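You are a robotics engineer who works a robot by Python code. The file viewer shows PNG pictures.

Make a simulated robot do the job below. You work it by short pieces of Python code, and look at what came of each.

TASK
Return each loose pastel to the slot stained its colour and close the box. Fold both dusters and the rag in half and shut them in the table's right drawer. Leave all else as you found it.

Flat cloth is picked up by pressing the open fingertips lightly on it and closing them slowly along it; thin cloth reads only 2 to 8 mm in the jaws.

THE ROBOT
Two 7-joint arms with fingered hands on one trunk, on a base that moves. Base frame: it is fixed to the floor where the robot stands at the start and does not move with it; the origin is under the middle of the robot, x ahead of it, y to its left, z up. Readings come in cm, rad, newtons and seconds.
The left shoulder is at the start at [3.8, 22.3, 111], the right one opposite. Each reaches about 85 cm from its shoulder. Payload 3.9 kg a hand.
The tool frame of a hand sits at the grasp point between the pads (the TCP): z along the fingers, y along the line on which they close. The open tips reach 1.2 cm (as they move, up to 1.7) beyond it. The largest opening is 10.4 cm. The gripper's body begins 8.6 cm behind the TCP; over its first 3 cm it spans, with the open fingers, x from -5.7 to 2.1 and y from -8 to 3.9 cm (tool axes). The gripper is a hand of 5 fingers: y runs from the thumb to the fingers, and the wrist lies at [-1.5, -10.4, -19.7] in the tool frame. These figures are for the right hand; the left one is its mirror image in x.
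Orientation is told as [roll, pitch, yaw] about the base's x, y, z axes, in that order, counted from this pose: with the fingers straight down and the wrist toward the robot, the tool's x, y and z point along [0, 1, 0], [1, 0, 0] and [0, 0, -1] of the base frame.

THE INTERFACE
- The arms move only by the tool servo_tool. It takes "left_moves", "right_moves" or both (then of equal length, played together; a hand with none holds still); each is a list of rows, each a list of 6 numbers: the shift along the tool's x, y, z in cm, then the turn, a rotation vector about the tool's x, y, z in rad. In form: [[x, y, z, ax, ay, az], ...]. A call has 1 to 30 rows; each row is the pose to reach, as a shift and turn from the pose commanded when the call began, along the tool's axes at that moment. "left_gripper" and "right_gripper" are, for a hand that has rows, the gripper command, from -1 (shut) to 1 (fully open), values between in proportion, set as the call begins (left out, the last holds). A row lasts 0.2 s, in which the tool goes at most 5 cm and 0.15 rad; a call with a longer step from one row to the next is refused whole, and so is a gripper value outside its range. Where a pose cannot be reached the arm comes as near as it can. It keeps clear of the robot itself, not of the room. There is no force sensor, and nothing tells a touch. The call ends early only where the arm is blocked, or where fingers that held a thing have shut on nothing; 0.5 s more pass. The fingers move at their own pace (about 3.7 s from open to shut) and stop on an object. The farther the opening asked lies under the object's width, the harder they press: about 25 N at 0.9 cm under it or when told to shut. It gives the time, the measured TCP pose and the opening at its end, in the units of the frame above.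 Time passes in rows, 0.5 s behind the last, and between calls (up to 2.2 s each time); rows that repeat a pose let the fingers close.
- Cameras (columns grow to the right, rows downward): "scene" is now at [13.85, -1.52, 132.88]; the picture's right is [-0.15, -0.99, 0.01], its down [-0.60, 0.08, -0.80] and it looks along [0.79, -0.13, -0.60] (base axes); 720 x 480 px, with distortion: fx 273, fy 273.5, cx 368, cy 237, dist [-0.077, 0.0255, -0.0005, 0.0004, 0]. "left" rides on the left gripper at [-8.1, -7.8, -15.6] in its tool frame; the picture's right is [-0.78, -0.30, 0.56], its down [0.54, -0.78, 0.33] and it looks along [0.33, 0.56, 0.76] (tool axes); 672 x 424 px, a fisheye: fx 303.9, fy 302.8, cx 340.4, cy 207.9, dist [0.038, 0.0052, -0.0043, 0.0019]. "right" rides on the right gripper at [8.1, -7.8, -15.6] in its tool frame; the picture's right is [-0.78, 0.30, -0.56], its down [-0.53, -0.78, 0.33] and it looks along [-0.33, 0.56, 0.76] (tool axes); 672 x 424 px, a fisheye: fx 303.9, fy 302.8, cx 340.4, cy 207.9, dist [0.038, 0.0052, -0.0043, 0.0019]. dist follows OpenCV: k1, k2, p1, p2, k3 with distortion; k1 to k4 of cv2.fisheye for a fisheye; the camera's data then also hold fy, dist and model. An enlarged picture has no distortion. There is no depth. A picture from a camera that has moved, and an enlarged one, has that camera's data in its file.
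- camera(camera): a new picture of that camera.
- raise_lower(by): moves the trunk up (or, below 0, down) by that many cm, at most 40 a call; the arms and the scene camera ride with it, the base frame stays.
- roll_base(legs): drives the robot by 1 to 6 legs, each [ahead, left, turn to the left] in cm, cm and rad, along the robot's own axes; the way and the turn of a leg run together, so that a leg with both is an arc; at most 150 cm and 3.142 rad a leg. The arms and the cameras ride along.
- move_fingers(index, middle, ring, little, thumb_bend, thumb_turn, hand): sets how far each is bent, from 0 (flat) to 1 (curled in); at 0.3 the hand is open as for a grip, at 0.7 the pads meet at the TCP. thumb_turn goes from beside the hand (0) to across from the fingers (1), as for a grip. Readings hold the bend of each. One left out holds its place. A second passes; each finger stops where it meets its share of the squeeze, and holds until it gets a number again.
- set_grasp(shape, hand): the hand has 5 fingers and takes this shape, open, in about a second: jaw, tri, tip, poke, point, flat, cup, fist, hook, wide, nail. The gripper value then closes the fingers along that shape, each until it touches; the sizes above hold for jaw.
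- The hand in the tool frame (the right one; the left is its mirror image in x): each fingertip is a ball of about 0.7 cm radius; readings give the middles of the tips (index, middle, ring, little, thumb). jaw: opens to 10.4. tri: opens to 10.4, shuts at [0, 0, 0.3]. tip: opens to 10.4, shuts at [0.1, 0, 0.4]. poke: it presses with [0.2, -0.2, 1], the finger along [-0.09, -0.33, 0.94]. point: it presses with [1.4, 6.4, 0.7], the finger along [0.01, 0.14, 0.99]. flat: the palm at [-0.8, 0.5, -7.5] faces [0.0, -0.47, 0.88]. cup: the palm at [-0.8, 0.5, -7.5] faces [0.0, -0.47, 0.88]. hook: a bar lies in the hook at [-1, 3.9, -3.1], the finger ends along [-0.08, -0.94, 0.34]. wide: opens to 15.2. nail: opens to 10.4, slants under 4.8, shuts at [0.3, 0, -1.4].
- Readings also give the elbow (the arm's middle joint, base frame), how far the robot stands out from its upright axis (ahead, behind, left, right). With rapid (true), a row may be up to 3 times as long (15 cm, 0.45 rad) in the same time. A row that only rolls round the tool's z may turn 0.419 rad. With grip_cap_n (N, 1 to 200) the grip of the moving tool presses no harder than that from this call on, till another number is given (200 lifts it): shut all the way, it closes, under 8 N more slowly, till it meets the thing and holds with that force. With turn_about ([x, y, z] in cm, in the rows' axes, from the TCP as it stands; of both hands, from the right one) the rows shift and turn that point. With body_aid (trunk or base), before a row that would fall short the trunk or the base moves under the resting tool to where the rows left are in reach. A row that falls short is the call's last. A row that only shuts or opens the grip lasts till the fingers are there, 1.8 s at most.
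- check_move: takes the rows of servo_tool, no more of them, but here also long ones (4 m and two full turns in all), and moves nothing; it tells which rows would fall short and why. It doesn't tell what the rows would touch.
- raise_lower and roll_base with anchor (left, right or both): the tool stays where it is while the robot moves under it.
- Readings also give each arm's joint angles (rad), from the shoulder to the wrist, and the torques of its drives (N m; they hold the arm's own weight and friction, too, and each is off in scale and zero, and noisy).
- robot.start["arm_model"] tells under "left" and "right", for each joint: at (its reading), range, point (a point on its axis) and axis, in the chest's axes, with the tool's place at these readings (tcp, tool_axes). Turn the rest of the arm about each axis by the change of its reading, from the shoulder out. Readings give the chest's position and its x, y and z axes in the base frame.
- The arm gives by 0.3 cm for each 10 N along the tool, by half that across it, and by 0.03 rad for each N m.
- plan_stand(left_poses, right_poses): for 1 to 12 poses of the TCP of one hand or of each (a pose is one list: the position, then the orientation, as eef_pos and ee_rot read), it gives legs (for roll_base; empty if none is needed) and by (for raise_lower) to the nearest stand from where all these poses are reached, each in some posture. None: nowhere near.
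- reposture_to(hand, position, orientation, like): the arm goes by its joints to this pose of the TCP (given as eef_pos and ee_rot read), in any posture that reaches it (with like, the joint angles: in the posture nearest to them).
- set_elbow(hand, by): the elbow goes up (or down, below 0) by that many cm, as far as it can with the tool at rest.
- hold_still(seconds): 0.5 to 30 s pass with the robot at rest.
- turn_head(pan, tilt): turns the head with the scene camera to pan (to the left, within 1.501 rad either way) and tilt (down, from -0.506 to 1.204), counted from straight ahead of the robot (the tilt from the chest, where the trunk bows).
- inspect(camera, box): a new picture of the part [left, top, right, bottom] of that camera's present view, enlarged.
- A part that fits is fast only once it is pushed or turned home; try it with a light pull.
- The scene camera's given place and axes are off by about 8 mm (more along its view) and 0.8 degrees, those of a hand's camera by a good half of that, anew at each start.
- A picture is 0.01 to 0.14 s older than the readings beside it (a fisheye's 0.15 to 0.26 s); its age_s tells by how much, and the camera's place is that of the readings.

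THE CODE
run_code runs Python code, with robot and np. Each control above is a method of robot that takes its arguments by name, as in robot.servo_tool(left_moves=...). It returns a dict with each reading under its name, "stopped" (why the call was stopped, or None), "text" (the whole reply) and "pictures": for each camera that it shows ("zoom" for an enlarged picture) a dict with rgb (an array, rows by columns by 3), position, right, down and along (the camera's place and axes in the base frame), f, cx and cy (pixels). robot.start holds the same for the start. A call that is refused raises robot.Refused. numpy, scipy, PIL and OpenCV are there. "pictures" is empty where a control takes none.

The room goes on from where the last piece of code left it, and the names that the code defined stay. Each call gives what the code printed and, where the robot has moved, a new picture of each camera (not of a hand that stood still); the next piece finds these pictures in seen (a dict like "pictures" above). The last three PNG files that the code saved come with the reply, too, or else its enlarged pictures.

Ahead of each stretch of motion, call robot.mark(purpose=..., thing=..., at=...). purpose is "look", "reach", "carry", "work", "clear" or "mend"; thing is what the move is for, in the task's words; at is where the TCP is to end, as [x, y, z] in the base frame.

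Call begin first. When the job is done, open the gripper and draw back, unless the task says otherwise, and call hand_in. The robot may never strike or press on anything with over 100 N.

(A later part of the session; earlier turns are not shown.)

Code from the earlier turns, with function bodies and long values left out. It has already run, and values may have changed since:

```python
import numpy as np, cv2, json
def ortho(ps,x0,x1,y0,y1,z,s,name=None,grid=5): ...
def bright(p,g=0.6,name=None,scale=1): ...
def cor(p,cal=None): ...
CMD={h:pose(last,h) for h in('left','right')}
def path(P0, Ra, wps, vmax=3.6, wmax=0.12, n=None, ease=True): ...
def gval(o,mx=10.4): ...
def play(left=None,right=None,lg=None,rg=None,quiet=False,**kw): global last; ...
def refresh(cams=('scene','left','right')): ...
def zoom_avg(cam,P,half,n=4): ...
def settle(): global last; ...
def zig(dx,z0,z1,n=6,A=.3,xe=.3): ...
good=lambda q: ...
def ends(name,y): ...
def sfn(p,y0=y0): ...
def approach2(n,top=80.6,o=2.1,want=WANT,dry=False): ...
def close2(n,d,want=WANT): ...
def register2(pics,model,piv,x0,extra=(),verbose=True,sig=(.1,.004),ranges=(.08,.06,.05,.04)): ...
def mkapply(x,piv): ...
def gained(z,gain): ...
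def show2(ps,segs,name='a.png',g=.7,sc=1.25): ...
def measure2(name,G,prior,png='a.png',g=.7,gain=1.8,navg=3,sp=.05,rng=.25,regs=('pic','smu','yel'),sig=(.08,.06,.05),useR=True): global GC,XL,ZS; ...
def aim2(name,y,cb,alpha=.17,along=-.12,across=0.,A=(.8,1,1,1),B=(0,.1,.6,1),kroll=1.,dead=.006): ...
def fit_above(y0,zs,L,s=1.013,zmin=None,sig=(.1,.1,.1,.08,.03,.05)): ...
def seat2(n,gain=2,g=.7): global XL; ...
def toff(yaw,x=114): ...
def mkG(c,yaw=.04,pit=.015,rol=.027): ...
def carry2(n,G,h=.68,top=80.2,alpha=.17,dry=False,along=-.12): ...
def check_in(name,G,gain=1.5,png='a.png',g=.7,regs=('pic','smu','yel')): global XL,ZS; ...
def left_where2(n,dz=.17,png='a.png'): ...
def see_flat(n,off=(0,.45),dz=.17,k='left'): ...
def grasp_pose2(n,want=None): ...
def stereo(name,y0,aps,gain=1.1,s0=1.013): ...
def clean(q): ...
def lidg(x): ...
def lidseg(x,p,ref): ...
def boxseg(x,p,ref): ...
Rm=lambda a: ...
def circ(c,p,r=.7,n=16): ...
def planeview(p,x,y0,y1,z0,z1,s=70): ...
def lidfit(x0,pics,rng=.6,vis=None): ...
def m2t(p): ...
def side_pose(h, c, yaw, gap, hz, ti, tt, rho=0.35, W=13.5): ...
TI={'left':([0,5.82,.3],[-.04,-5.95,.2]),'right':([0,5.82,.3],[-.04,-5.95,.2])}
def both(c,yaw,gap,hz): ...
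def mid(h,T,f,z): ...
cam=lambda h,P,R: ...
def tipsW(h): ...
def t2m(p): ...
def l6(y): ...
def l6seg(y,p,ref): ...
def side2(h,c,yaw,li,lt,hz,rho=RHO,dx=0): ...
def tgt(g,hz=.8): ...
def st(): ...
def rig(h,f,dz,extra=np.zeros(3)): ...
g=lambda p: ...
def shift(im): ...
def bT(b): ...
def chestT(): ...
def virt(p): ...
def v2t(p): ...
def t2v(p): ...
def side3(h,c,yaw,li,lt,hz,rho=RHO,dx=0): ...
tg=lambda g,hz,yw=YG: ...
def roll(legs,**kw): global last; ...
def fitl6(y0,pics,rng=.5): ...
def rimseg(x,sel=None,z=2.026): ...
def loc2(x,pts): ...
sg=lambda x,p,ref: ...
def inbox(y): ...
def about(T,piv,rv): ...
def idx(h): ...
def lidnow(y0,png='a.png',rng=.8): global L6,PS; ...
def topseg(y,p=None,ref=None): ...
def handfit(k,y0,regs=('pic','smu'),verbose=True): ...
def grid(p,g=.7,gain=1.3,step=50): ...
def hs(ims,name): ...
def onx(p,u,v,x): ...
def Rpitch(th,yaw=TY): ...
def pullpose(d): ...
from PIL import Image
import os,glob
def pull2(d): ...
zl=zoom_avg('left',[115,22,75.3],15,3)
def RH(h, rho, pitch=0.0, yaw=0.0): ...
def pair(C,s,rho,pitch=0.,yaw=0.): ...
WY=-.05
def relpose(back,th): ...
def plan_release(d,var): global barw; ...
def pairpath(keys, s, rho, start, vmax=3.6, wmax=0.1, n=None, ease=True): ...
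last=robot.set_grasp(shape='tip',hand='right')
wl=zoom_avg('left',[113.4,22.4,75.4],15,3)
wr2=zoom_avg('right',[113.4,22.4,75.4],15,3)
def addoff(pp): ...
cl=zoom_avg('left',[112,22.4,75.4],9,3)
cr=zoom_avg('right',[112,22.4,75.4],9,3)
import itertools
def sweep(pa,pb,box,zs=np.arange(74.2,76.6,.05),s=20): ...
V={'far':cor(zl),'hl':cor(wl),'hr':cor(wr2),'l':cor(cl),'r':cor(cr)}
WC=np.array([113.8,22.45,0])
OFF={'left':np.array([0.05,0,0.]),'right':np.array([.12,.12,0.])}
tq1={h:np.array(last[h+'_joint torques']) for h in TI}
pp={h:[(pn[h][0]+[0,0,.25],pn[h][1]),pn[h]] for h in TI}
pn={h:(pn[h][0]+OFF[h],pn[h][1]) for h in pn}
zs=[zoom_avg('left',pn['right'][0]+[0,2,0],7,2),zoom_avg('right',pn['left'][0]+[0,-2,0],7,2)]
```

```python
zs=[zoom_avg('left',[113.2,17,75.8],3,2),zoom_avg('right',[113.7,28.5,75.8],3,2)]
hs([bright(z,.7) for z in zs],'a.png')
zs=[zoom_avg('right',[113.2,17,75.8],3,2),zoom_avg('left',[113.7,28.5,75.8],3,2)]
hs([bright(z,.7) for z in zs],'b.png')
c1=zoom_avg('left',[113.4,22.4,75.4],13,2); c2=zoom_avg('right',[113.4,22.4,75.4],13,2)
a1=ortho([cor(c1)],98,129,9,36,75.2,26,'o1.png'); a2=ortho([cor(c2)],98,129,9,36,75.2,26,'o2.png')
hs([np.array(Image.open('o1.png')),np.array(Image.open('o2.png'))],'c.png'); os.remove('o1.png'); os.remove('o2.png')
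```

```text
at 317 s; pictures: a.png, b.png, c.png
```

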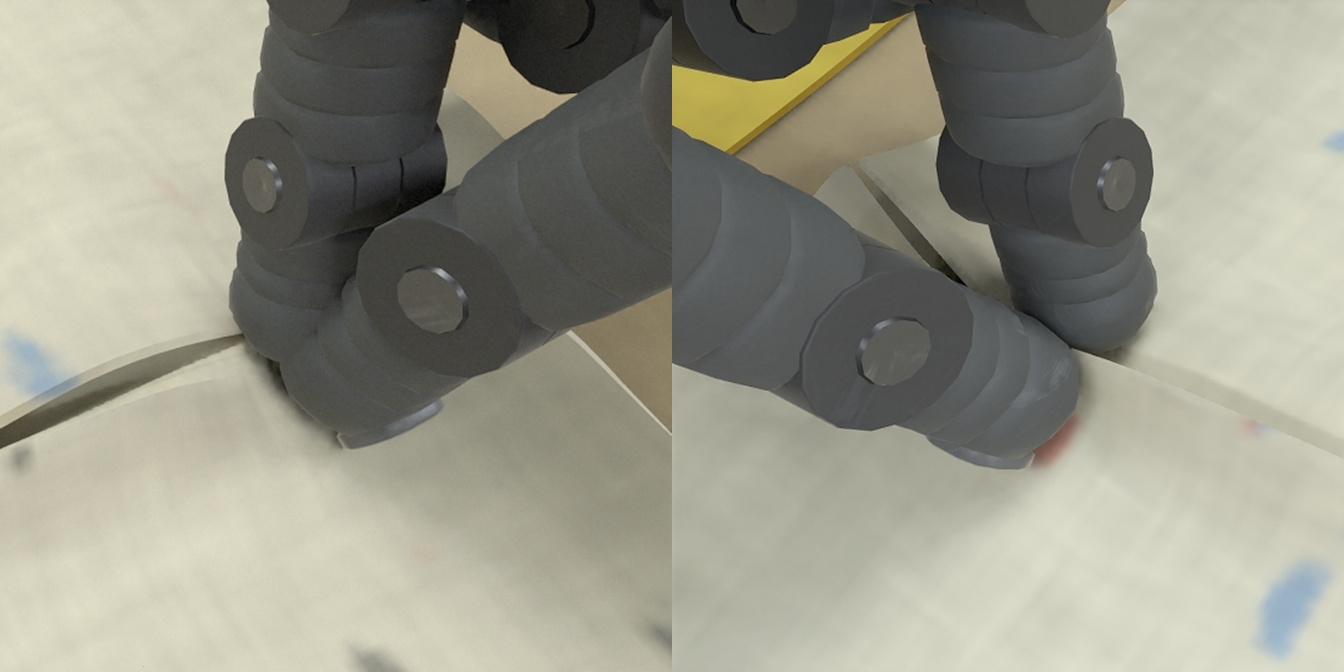

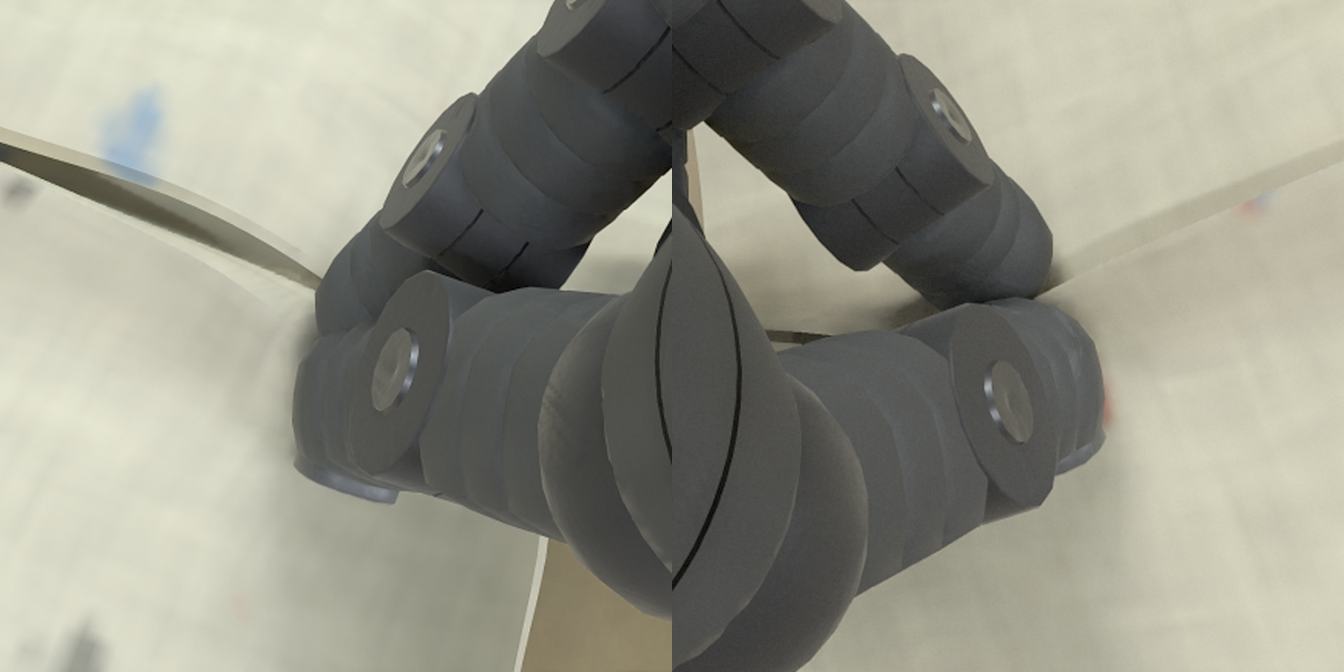

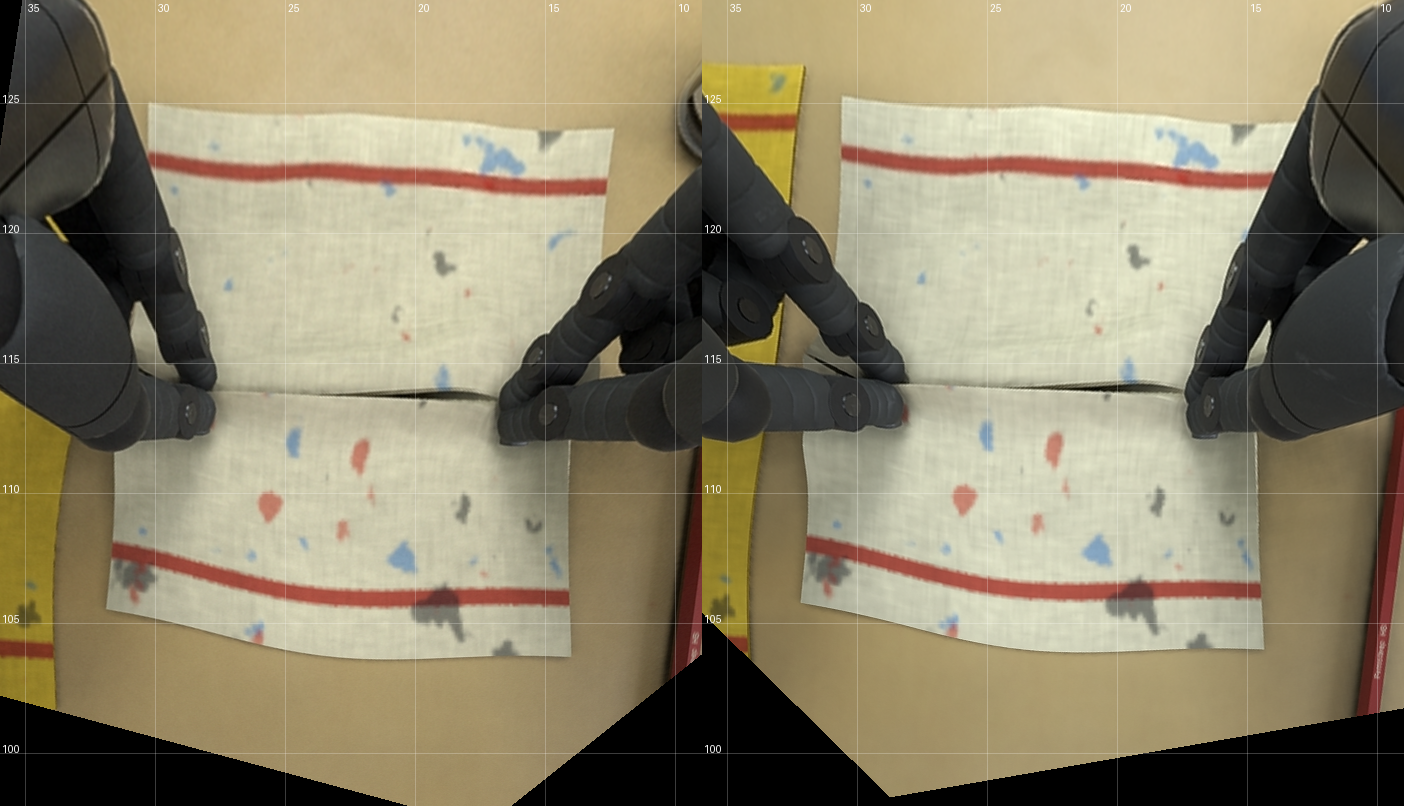

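```python
z1=zoom_avg('scene',[113.4,22.4,76],9,8)
Image.fromarray(bright(z1,.7,scale=2)).save('a.png')
zs=[zoom_avg('left',[113.6,22.4,76],5,3),zoom_avg('right',[113.6,22.4,76],5,3)]
hs([np.clip((np.asarray(z['rgb'],float)-90)*2,0,255).astype(np.uint8) for z in zs],'b.png')
```

```text
at 317 s; pictures: a.png, b.png
```

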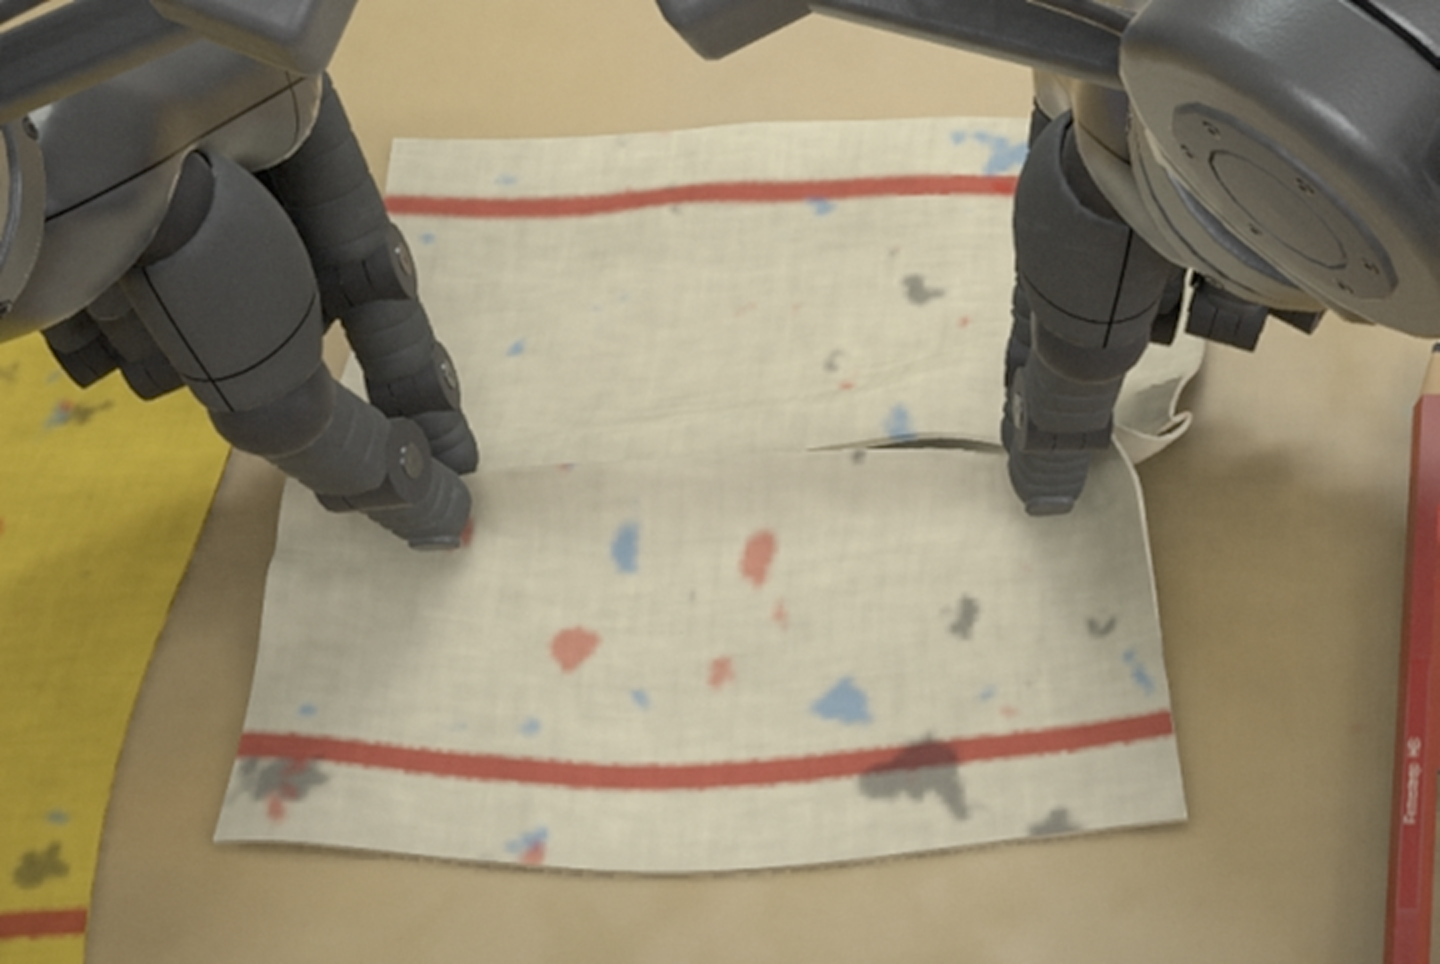

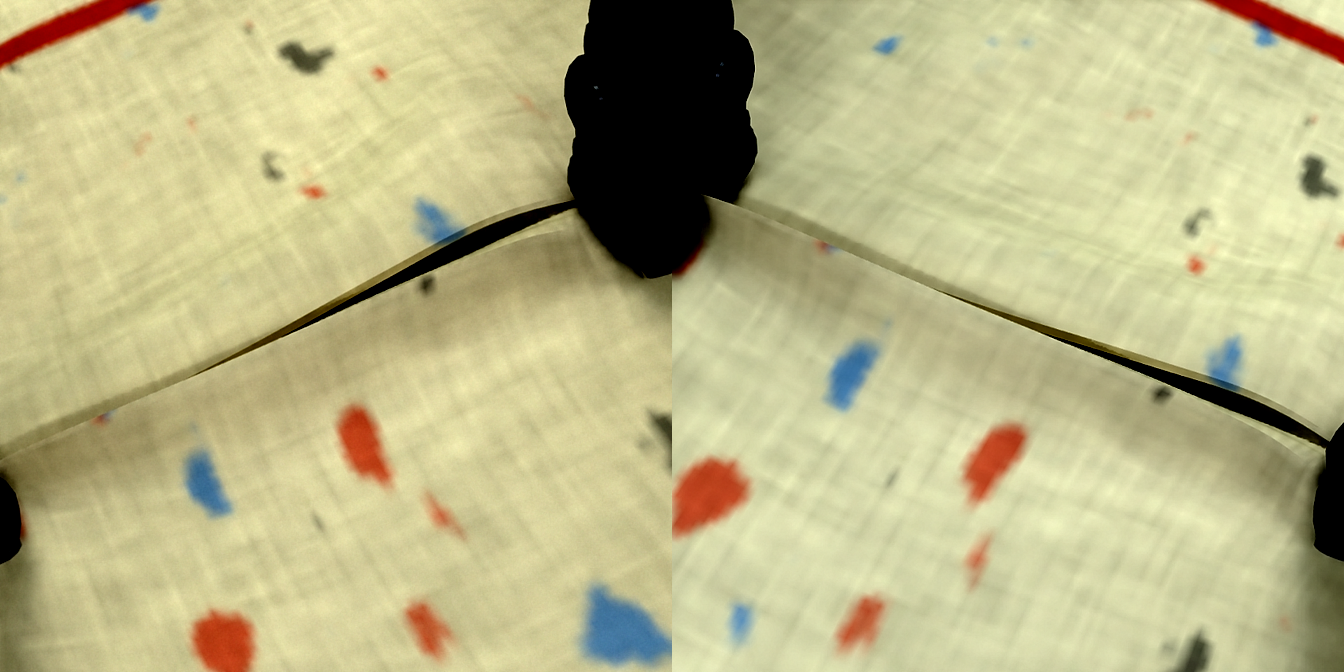

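```python
robot.mark(purpose='work',thing='white duster',at=[113.5,16.2,80.0])
pp=addoff(pairpath([(WC+[0,0,80.],0,WY)],12.6,.32,(WC+[0,0,75.9],0,WY),n=6))
play(left=pp['left'],right=pp['right'])
for h in TI: print(h,last[h+'_fingertips'])
settle(); refresh()
z1=zoom_avg('scene',[113.4,22.4,78],11,4)
Image.fromarray(bright(z1,.7,scale=2)).save('a.png')
```

```text
left at [114.11  28.83  79.95] rpy [-0.319, 0.003, -0.047] err [-0.05  0.09 -0.05] [0.001, 0.003, 0.003] open 0.0 elb [76.6, 50.2, 98.7] t 318.4
right at [113.52  16.2   80.02] rpy [0.316, 0.004, -0.049] err [-0.09 -0.08  0.02] [-0.004, 0.004, 0.001] open 0.0 elb [79.6, -10.6, 100.9] t 318.4
left [[-0.15, 0.24, 0.39], [1.0, -0.17, -5.87], [2.57, -0.36, -6.61], [3.73, -0.62, -7.16], [-0.14, -1.1, 0.27]]
right [[0.31, 0.28, 0.41], [-0.84, -0.42, -4.88], [-2.54, -0.68, -5.74], [-3.69, -0.81, -6.22], [-0.13, -0.92, 0.41]]
at 323 s; pictures: scene, right, left, a.png
```

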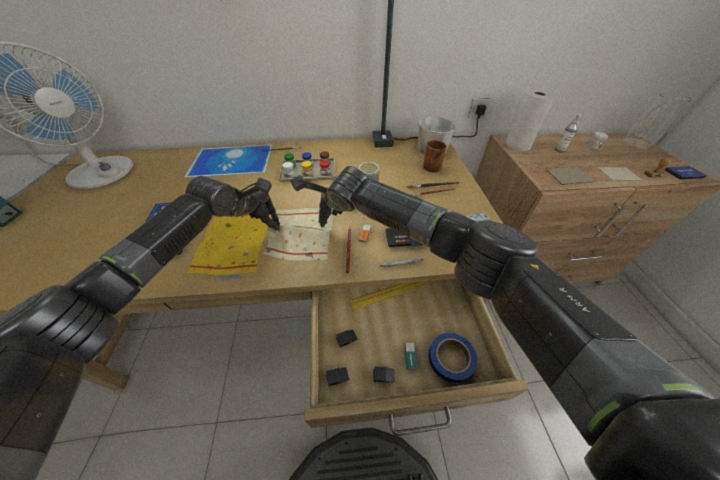

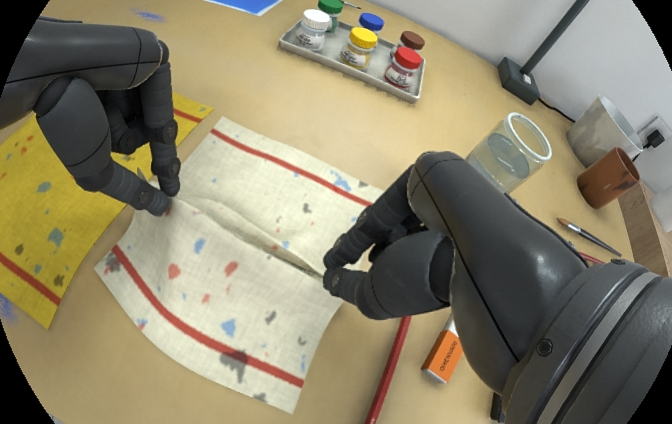

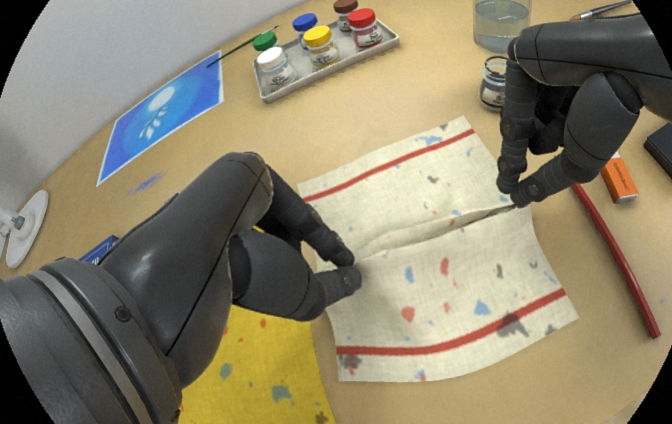

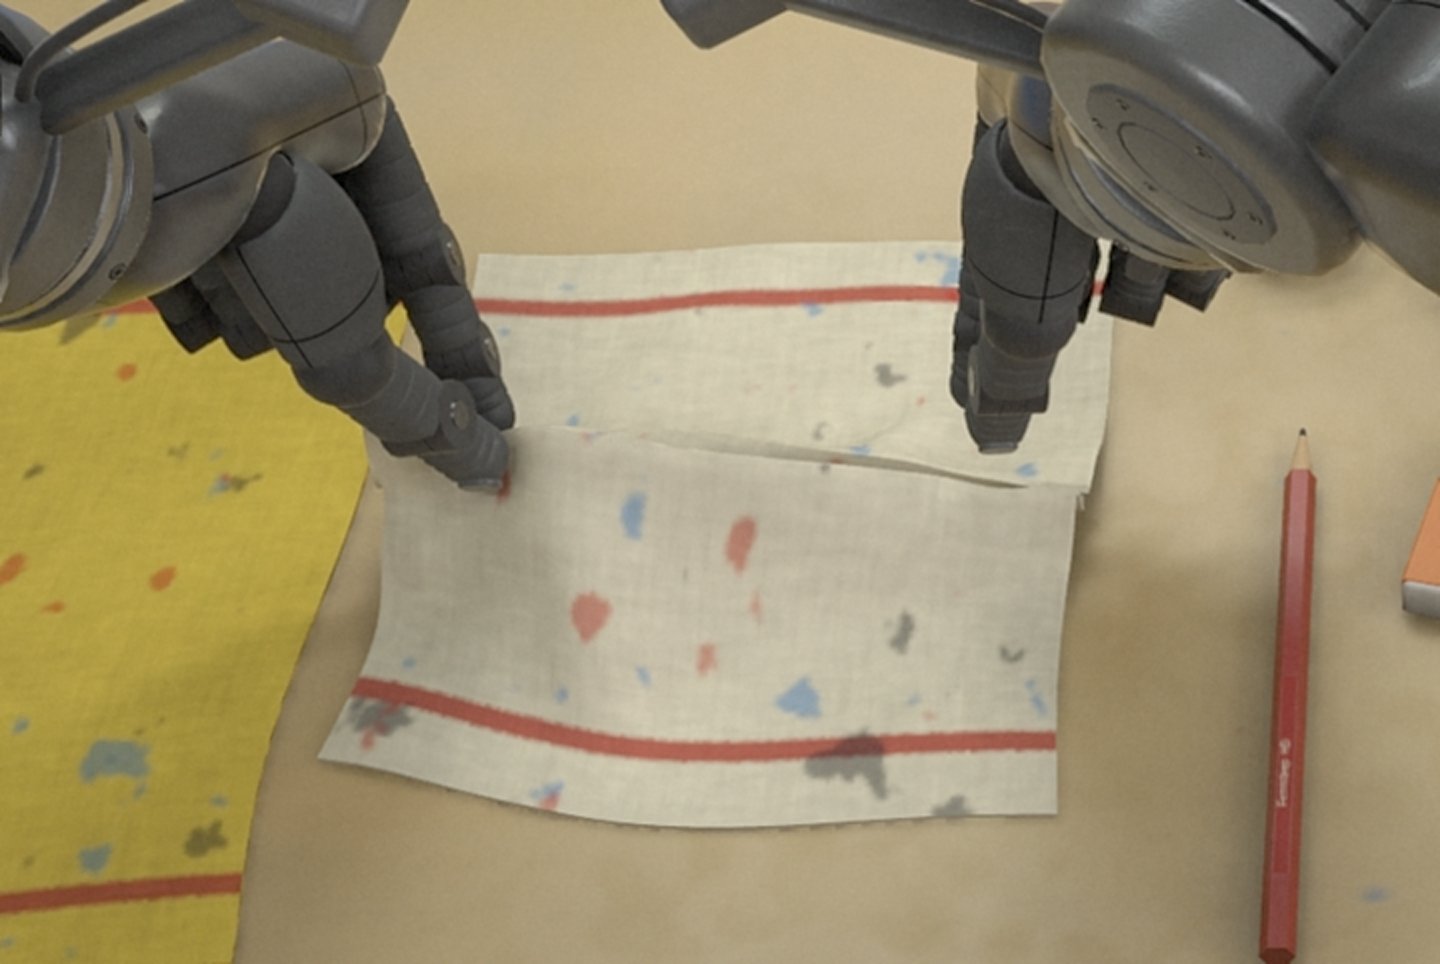

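```python
zs=[zoom_avg('left',[113.6,21,77.5],8,3),zoom_avg('right',[113.6,24,77.5],8,3)]
hs([np.clip((np.asarray(z['rgb'],float)-40)*1.45,0,255).astype(np.uint8) for z in zs],'b.png')
zs2=[zoom_avg('left',[113.2,15.5,77.5],4,2),zoom_avg('right',[114,29,79],4,2)]
hs([bright(z,.7) for z in zs2],'a.png')
print(last['right_bend'],last['left_bend'],last['right_opening'],last['left_opening'])
```

```text
[0.69, 0.93, 0.95, 0.97, 0.7, 1.0] [0.7, 1.0, 1.0, 1.0, 0.68, 1.0] 0.0 0.0
at 329 s; pictures: b.png, a.png
```

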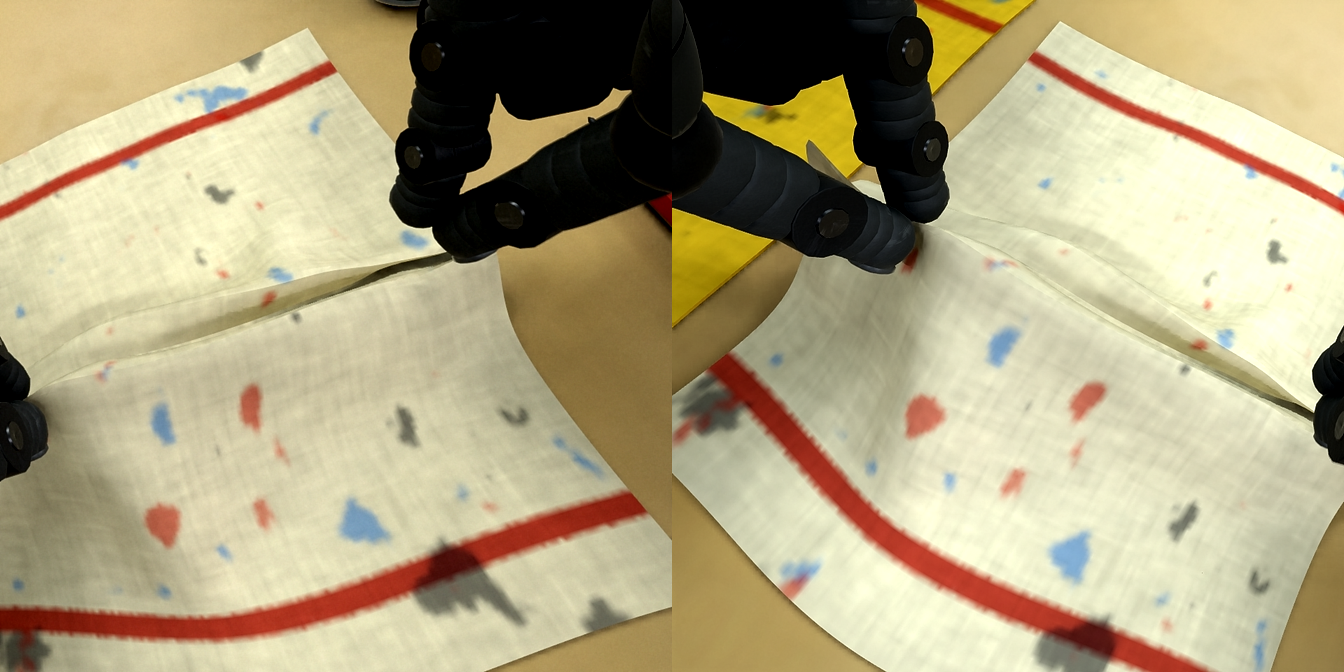

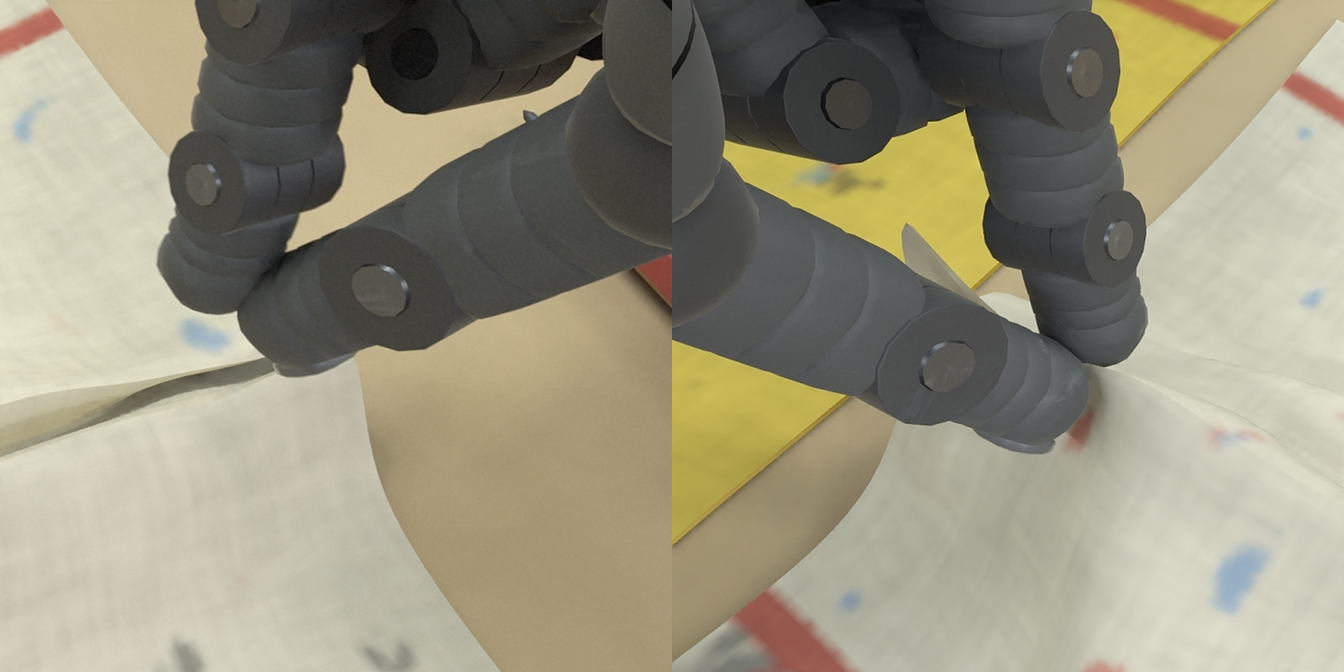

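```python
robot.mark(purpose='mend',thing='white duster',at=[113.5,16.2,79.0])
pp=addoff(pairpath([(WC+[0,0,79.],0,WY)],12.6,.32,(WC+[0,0,80],0,WY),n=4))
play(left=pp['left']+pp['left'][-1:]*3,right=pp['right']+pp['right'][-1:]*3,lg=gval(4.),rg=gval(4.))
refresh()
c1=zoom_avg('left',[113.4,22.4,75.4],14,1); c2=zoom_avg('right',[113.4,22.4,75.4],14,1)
def ortho2(ps,box,z,s,name):
    ims=[]
    for p in ps:
        ortho([cor(p)],*box,z,s,'_t.png'); ims.append(np.array(Image.open('_t.png')))
    os.remove('_t.png'); hs(ims,name)
ortho2([c1,c2],(98,129,9,36),75.2,26,'c.png')
z1=zoom_avg('scene',[113.4,22.4,76],11,2)
Image.fromarray(bright(z1,.7,scale=2)).save('a.png')
```

```text
left at [114.13  28.78  78.94] rpy [-0.319, 0.003, -0.047] err [-0.03  0.04 -0.06] [0.001, 0.003, 0.003] open 4.11 elb [76.6, 49.9, 98.3] t 331.1
right at [113.51  16.18  79.  ] rpy [0.316, 0.004, -0.049] err [-0.1 -0.1  0. ] [-0.004, 0.004, 0.001] open 4.22 elb [79.4, -10.4, 100.4] t 331.1
at 331 s; pictures: scene, right, left, c.png, a.png
```

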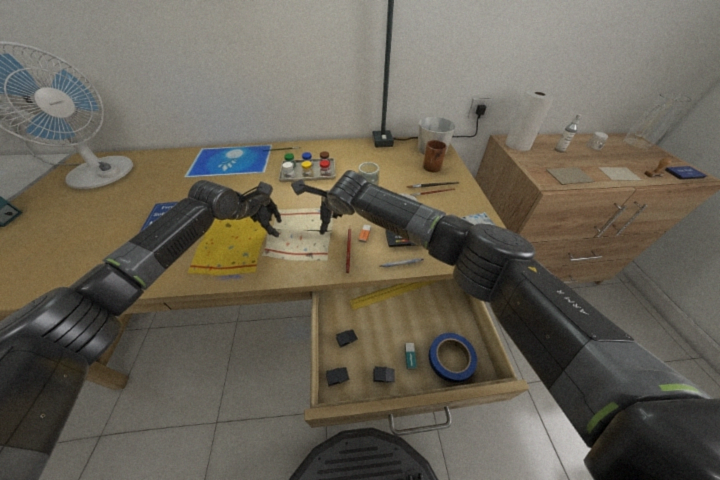

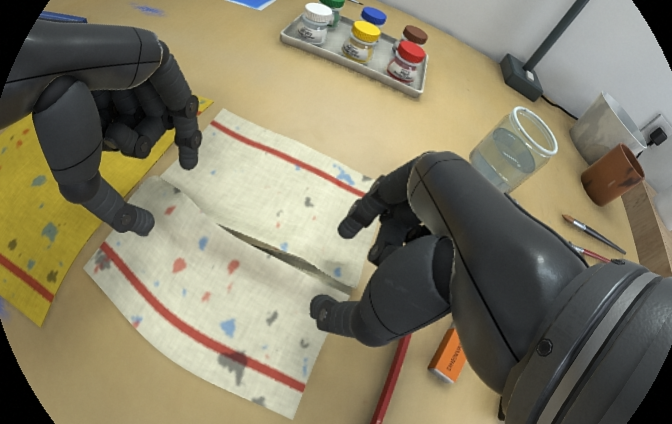

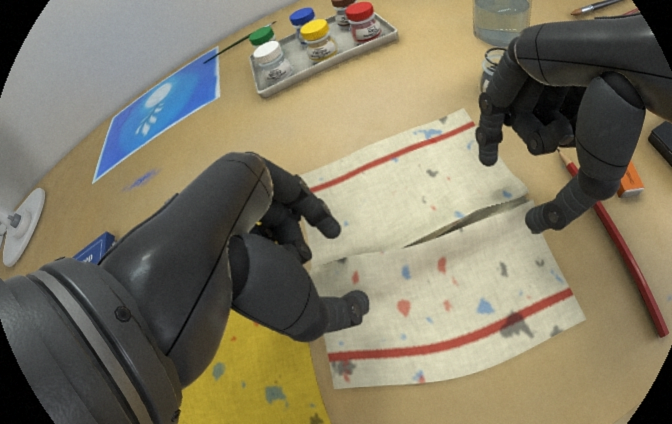

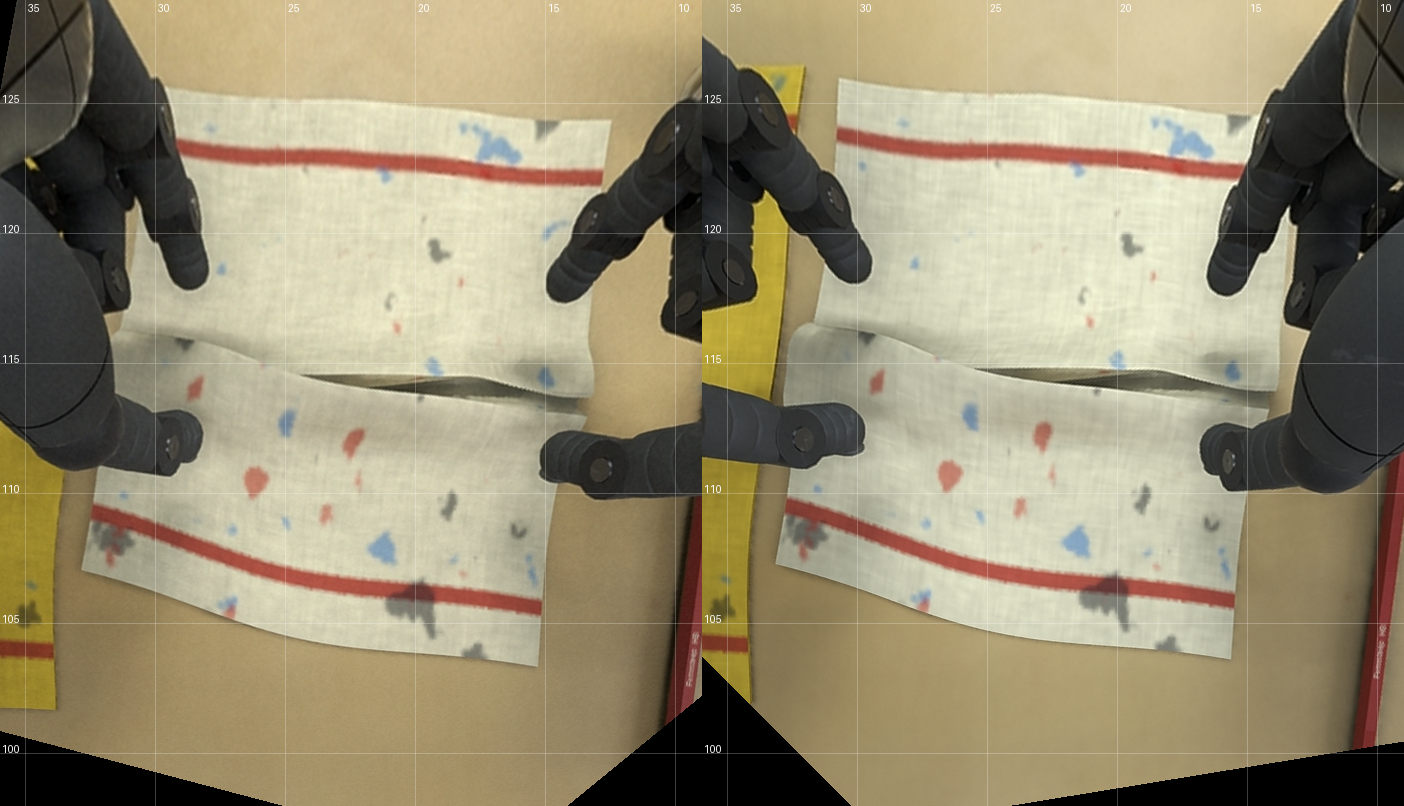

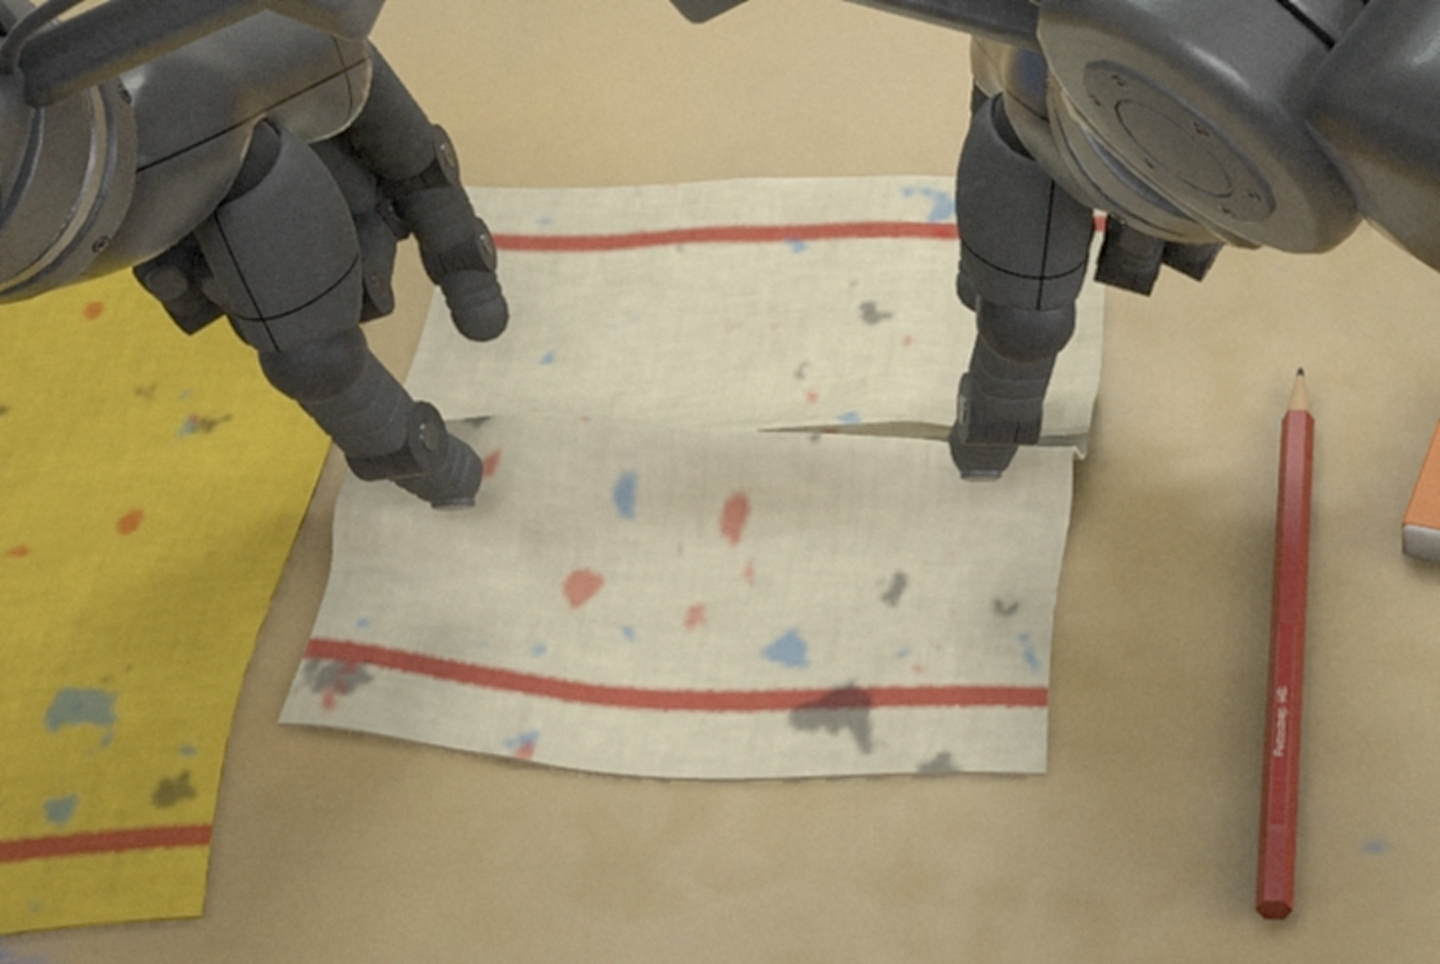

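```python
def pr2(xl,xr,yl,yr,z,pit,yaw,rho=.32):
    return {'left':(np.array([xl,yl,z])+OFF['left'],RH('left',rho,pit,yaw)),'right':(np.array([xr,yr,z])+OFF['right'],RH('right',rho,pit,yaw))}
A_=pr2(114.5,113.35,29.3,16.7,75.88,-.012,-.05); B_=pr2(114.4,113.3,29.3,16.7,75.75,-.012,-.05)
pp={h:path(*CMD[h],[(A_[h][0]+[0,0,1.8],A_[h][1]),A_[h]],n=6) for h in TI}
robot.mark(purpose='mend',thing='white duster',at=[float(v) for v in A_['right'][0]])
play(left=pp['left'],right=pp['right'],lg=gval(5.6),rg=gval(5.6))
pp={h:path(*A_[h],[B_[h]],n=9,ease=False) for h in TI}
play(left=pp['left'],right=pp['right'],lg=1,rg=1)
for h in TI: print(h,last[h+'_fingertips'],np.round(tipsW(h)[[0,4]],2).tolist())
refresh()
c1=zoom_avg('left',[113.4,22.4,75.4],14,1); c2=zoom_avg('right',[113.4,22.4,75.4],14,1)
ortho2([c1,c2],(98,129,9,36),75.25,26,'c.png')
z1=zoom_avg('scene',[113.4,22.4,76],11,2)
Image.fromarray(bright(z1,.7,scale=2)).save('a.png')
```

```text
left at [114.56  29.33  76.22] rpy [-0.321, 0.007, -0.045] err [0.01 0.03 0.34] [-0.001, -0.005, 0.005] open 5.37 elb [76.6, 48.9, 97.3] t 332.9
right at [113.44  16.64  76.21] rpy [0.318, 0.007, -0.051] err [-0.03 -0.18  0.33] [-0.002, -0.005, -0.001] open 5.51 elb [79.0, -8.9, 99.2] t 332.9
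left at [114.47  29.3   76.13] rpy [-0.321, -0.002, -0.047] err [0.02 0.   0.38] [-0.002, -0.014, 0.003] open 9.15 elb [76.5, 49.1, 97.2] t 339.8
right at [113.29  16.73  76.08] rpy [0.319, 0.007, -0.051] err [-0.13 -0.09  0.33] [-0.001, -0.005, -0.001] open 9.15 elb [78.9, -8.9, 99.1] t 339.8
left [[-0.05, 5.0, 0.4], [0.85, -0.37, -4.65], [2.51, -0.67, -5.49], [3.62, -0.79, -6.16], [-0.05, -5.98, 0.16]] [[119.46, 28.89, 75.78], [108.49, 29.48, 75.98]]
right [[0.04, 4.91, 0.46], [-0.92, -0.4, -4.74], [-2.53, -0.73, -5.53], [-3.68, -0.8, -6.17], [0.06, -6.08, 0.08]] [[118.2, 16.66, 75.62], [107.22, 17.12, 76.07]]
at 344 s; pictures: scene, right, left, c.png, a.png
```

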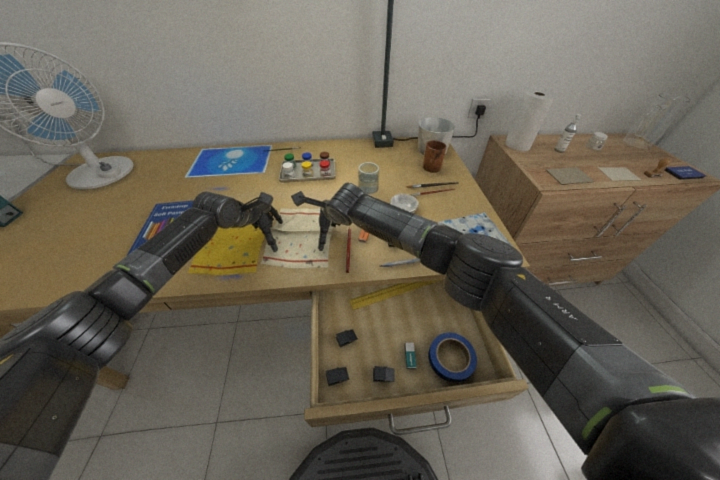

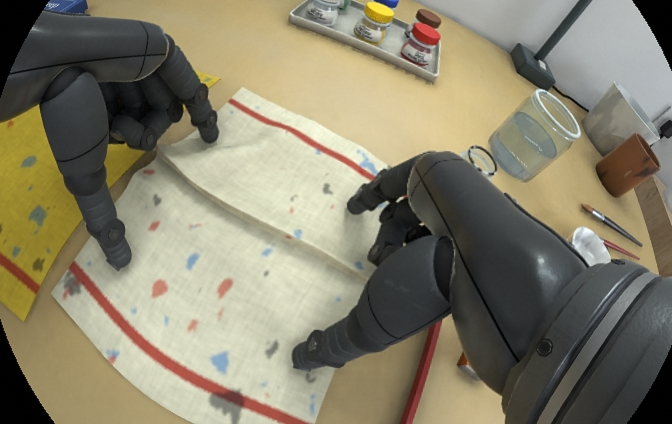

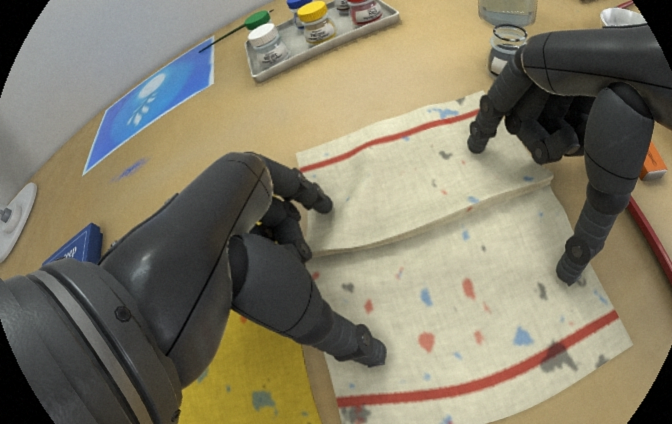

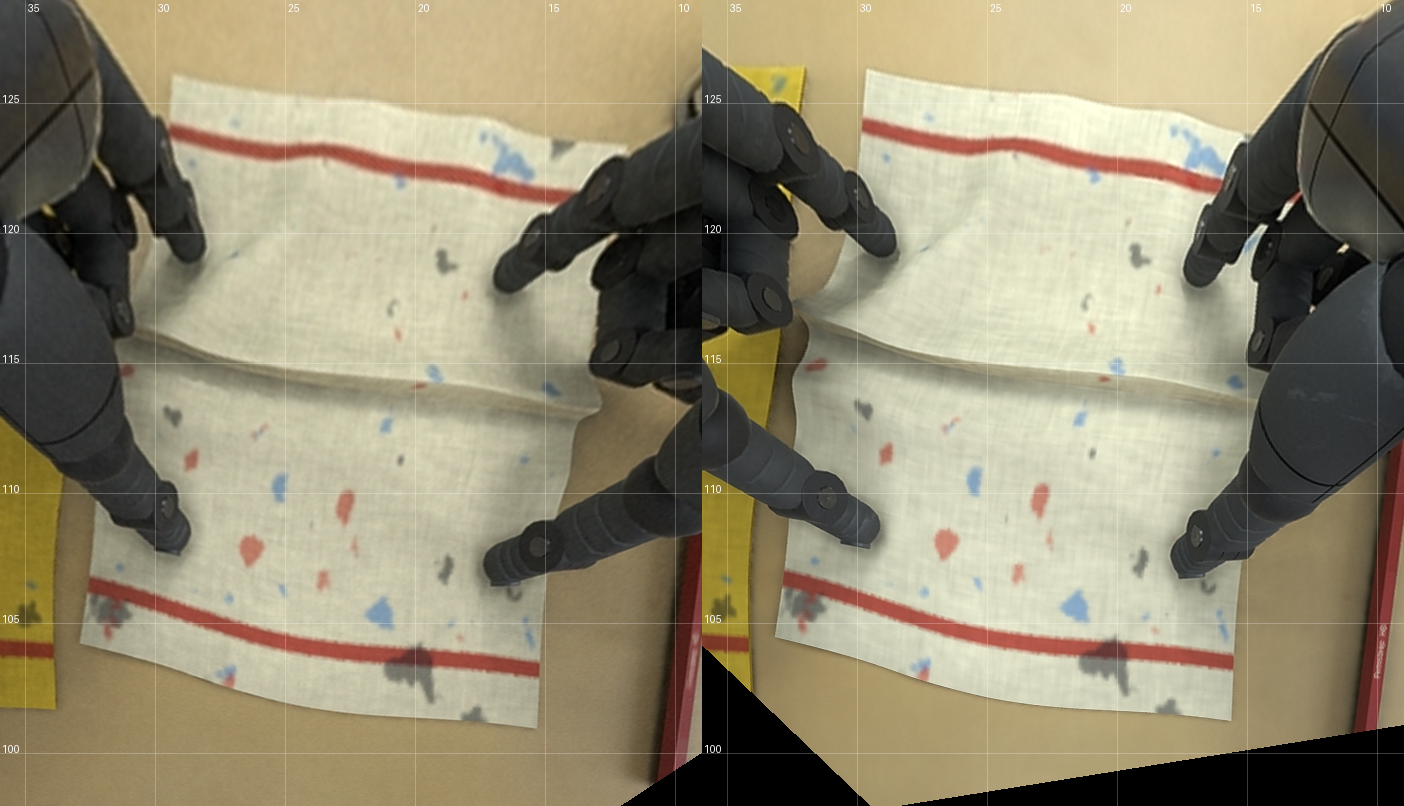

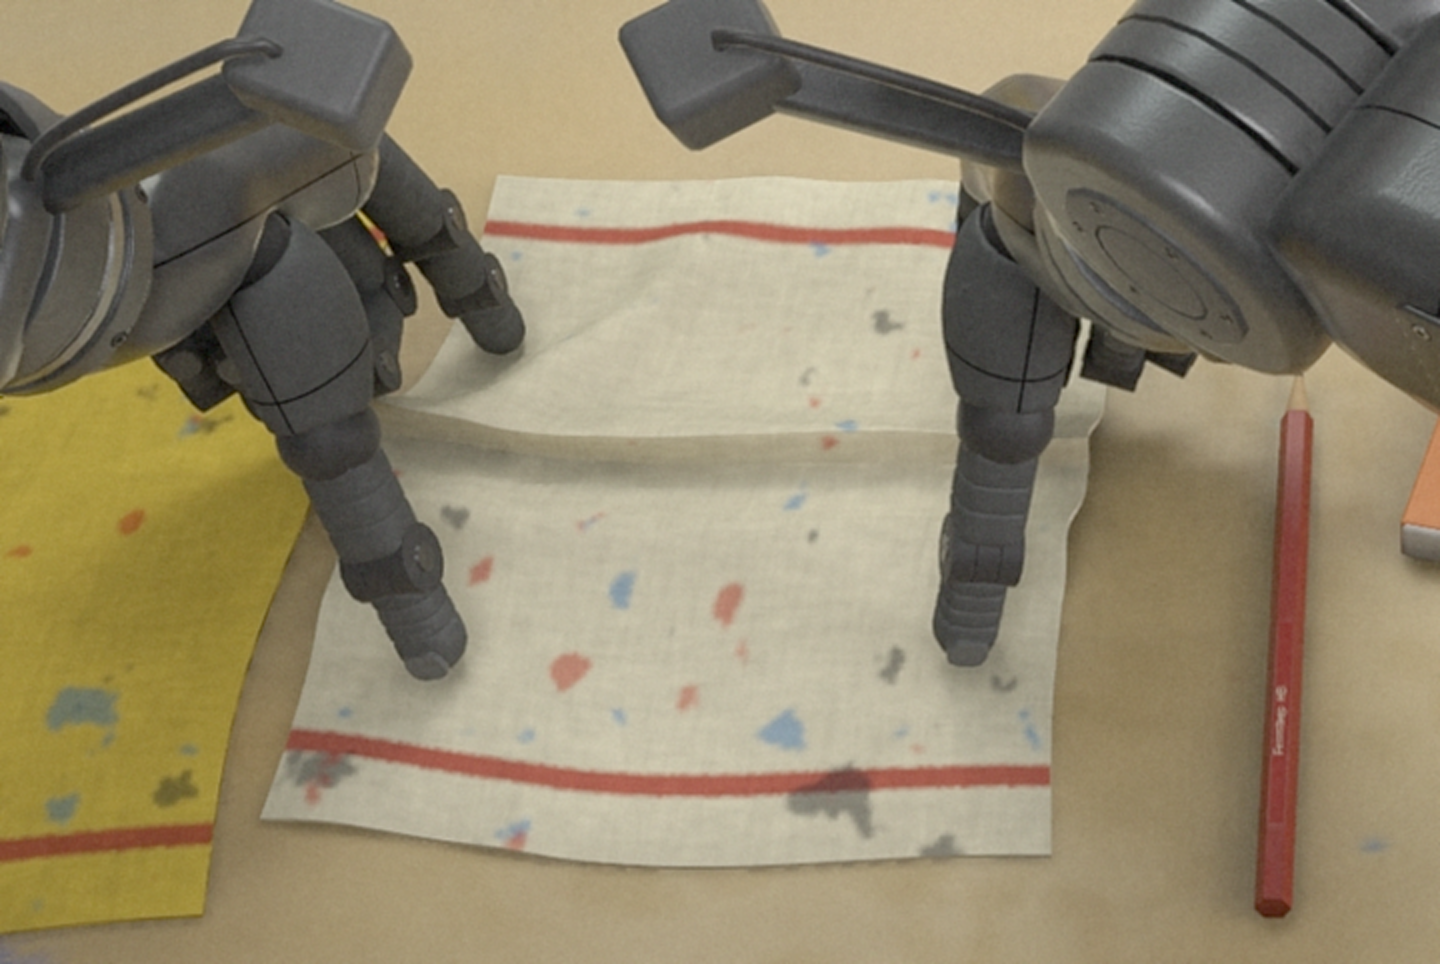

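```python
A_=pr2(115.05,113.15,29.2,16.6,75.95,-.015,-.1)
pp={h:path(*CMD[h],[(CMD[h][0]+[0,0,1.5],CMD[h][1]),(A_[h][0]+[0,0,1.6],A_[h][1])],n=8,ease=False)+path(A_[h][0]+[0,0,1.6],A_[h][1],[A_[h]],n=4) for h in TI}
pp={h:[(CMD[h][0]+[0,0,1.0],CMD[h][1])]+pp[h][2:] for h in TI}
robot.mark(purpose='mend',thing='white duster',at=[float(v) for v in A_['right'][0]])
play(left=pp['left'],right=pp['right'],lg=gval(4.1),rg=gval(4.1))
for h in TI: print(h,last[h+'_fingertips'],np.round(tipsW(h)[[0,4]],2).tolist())
refresh()
c1=zoom_avg('left',[113.4,22.4,75.4],14,1); c2=zoom_avg('right',[113.4,22.4,75.4],14,1)
ortho2([c1,c2],(98,129,9,36),75.25,26,'c.png')
zs=[zoom_avg('left',A_['right'][0],5,1),zoom_avg('right',A_['left'][0],5,1)]
hs([bright(z,.8) for z in zs],'a.png')
```

```text
left at [115.15  29.25  76.27] rpy [-0.323, 0.009, -0.096] err [0.05 0.05 0.32] [-0.004, -0.006, 0.004] open 3.98 elb [77.1, 48.0, 97.5] t 347.8
right at [113.14  16.6   76.23] rpy [0.316, 0.012, -0.096] err [-0.13 -0.12  0.28] [-0.004, -0.003, 0.004] open 4.11 elb [78.9, -9.1, 99.0] t 347.8
left [[-0.06, 2.71, 0.47], [0.85, -0.37, -4.65], [2.51, -0.67, -5.49], [3.73, -0.8, -6.22], [0.01, -2.83, 0.3]] [[117.82, 28.79, 75.82], [112.32, 29.44, 76.01]]
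right [[-0.03, 2.8, 0.32], [-0.92, -0.4, -4.74], [-2.53, -0.73, -5.53], [-3.66, -0.8, -6.13], [0.04, -2.88, 0.27]] [[115.93, 16.4, 75.88], [110.28, 17.0, 76.02]]
at 348 s; pictures: scene, right, left, c.png, a.png
```

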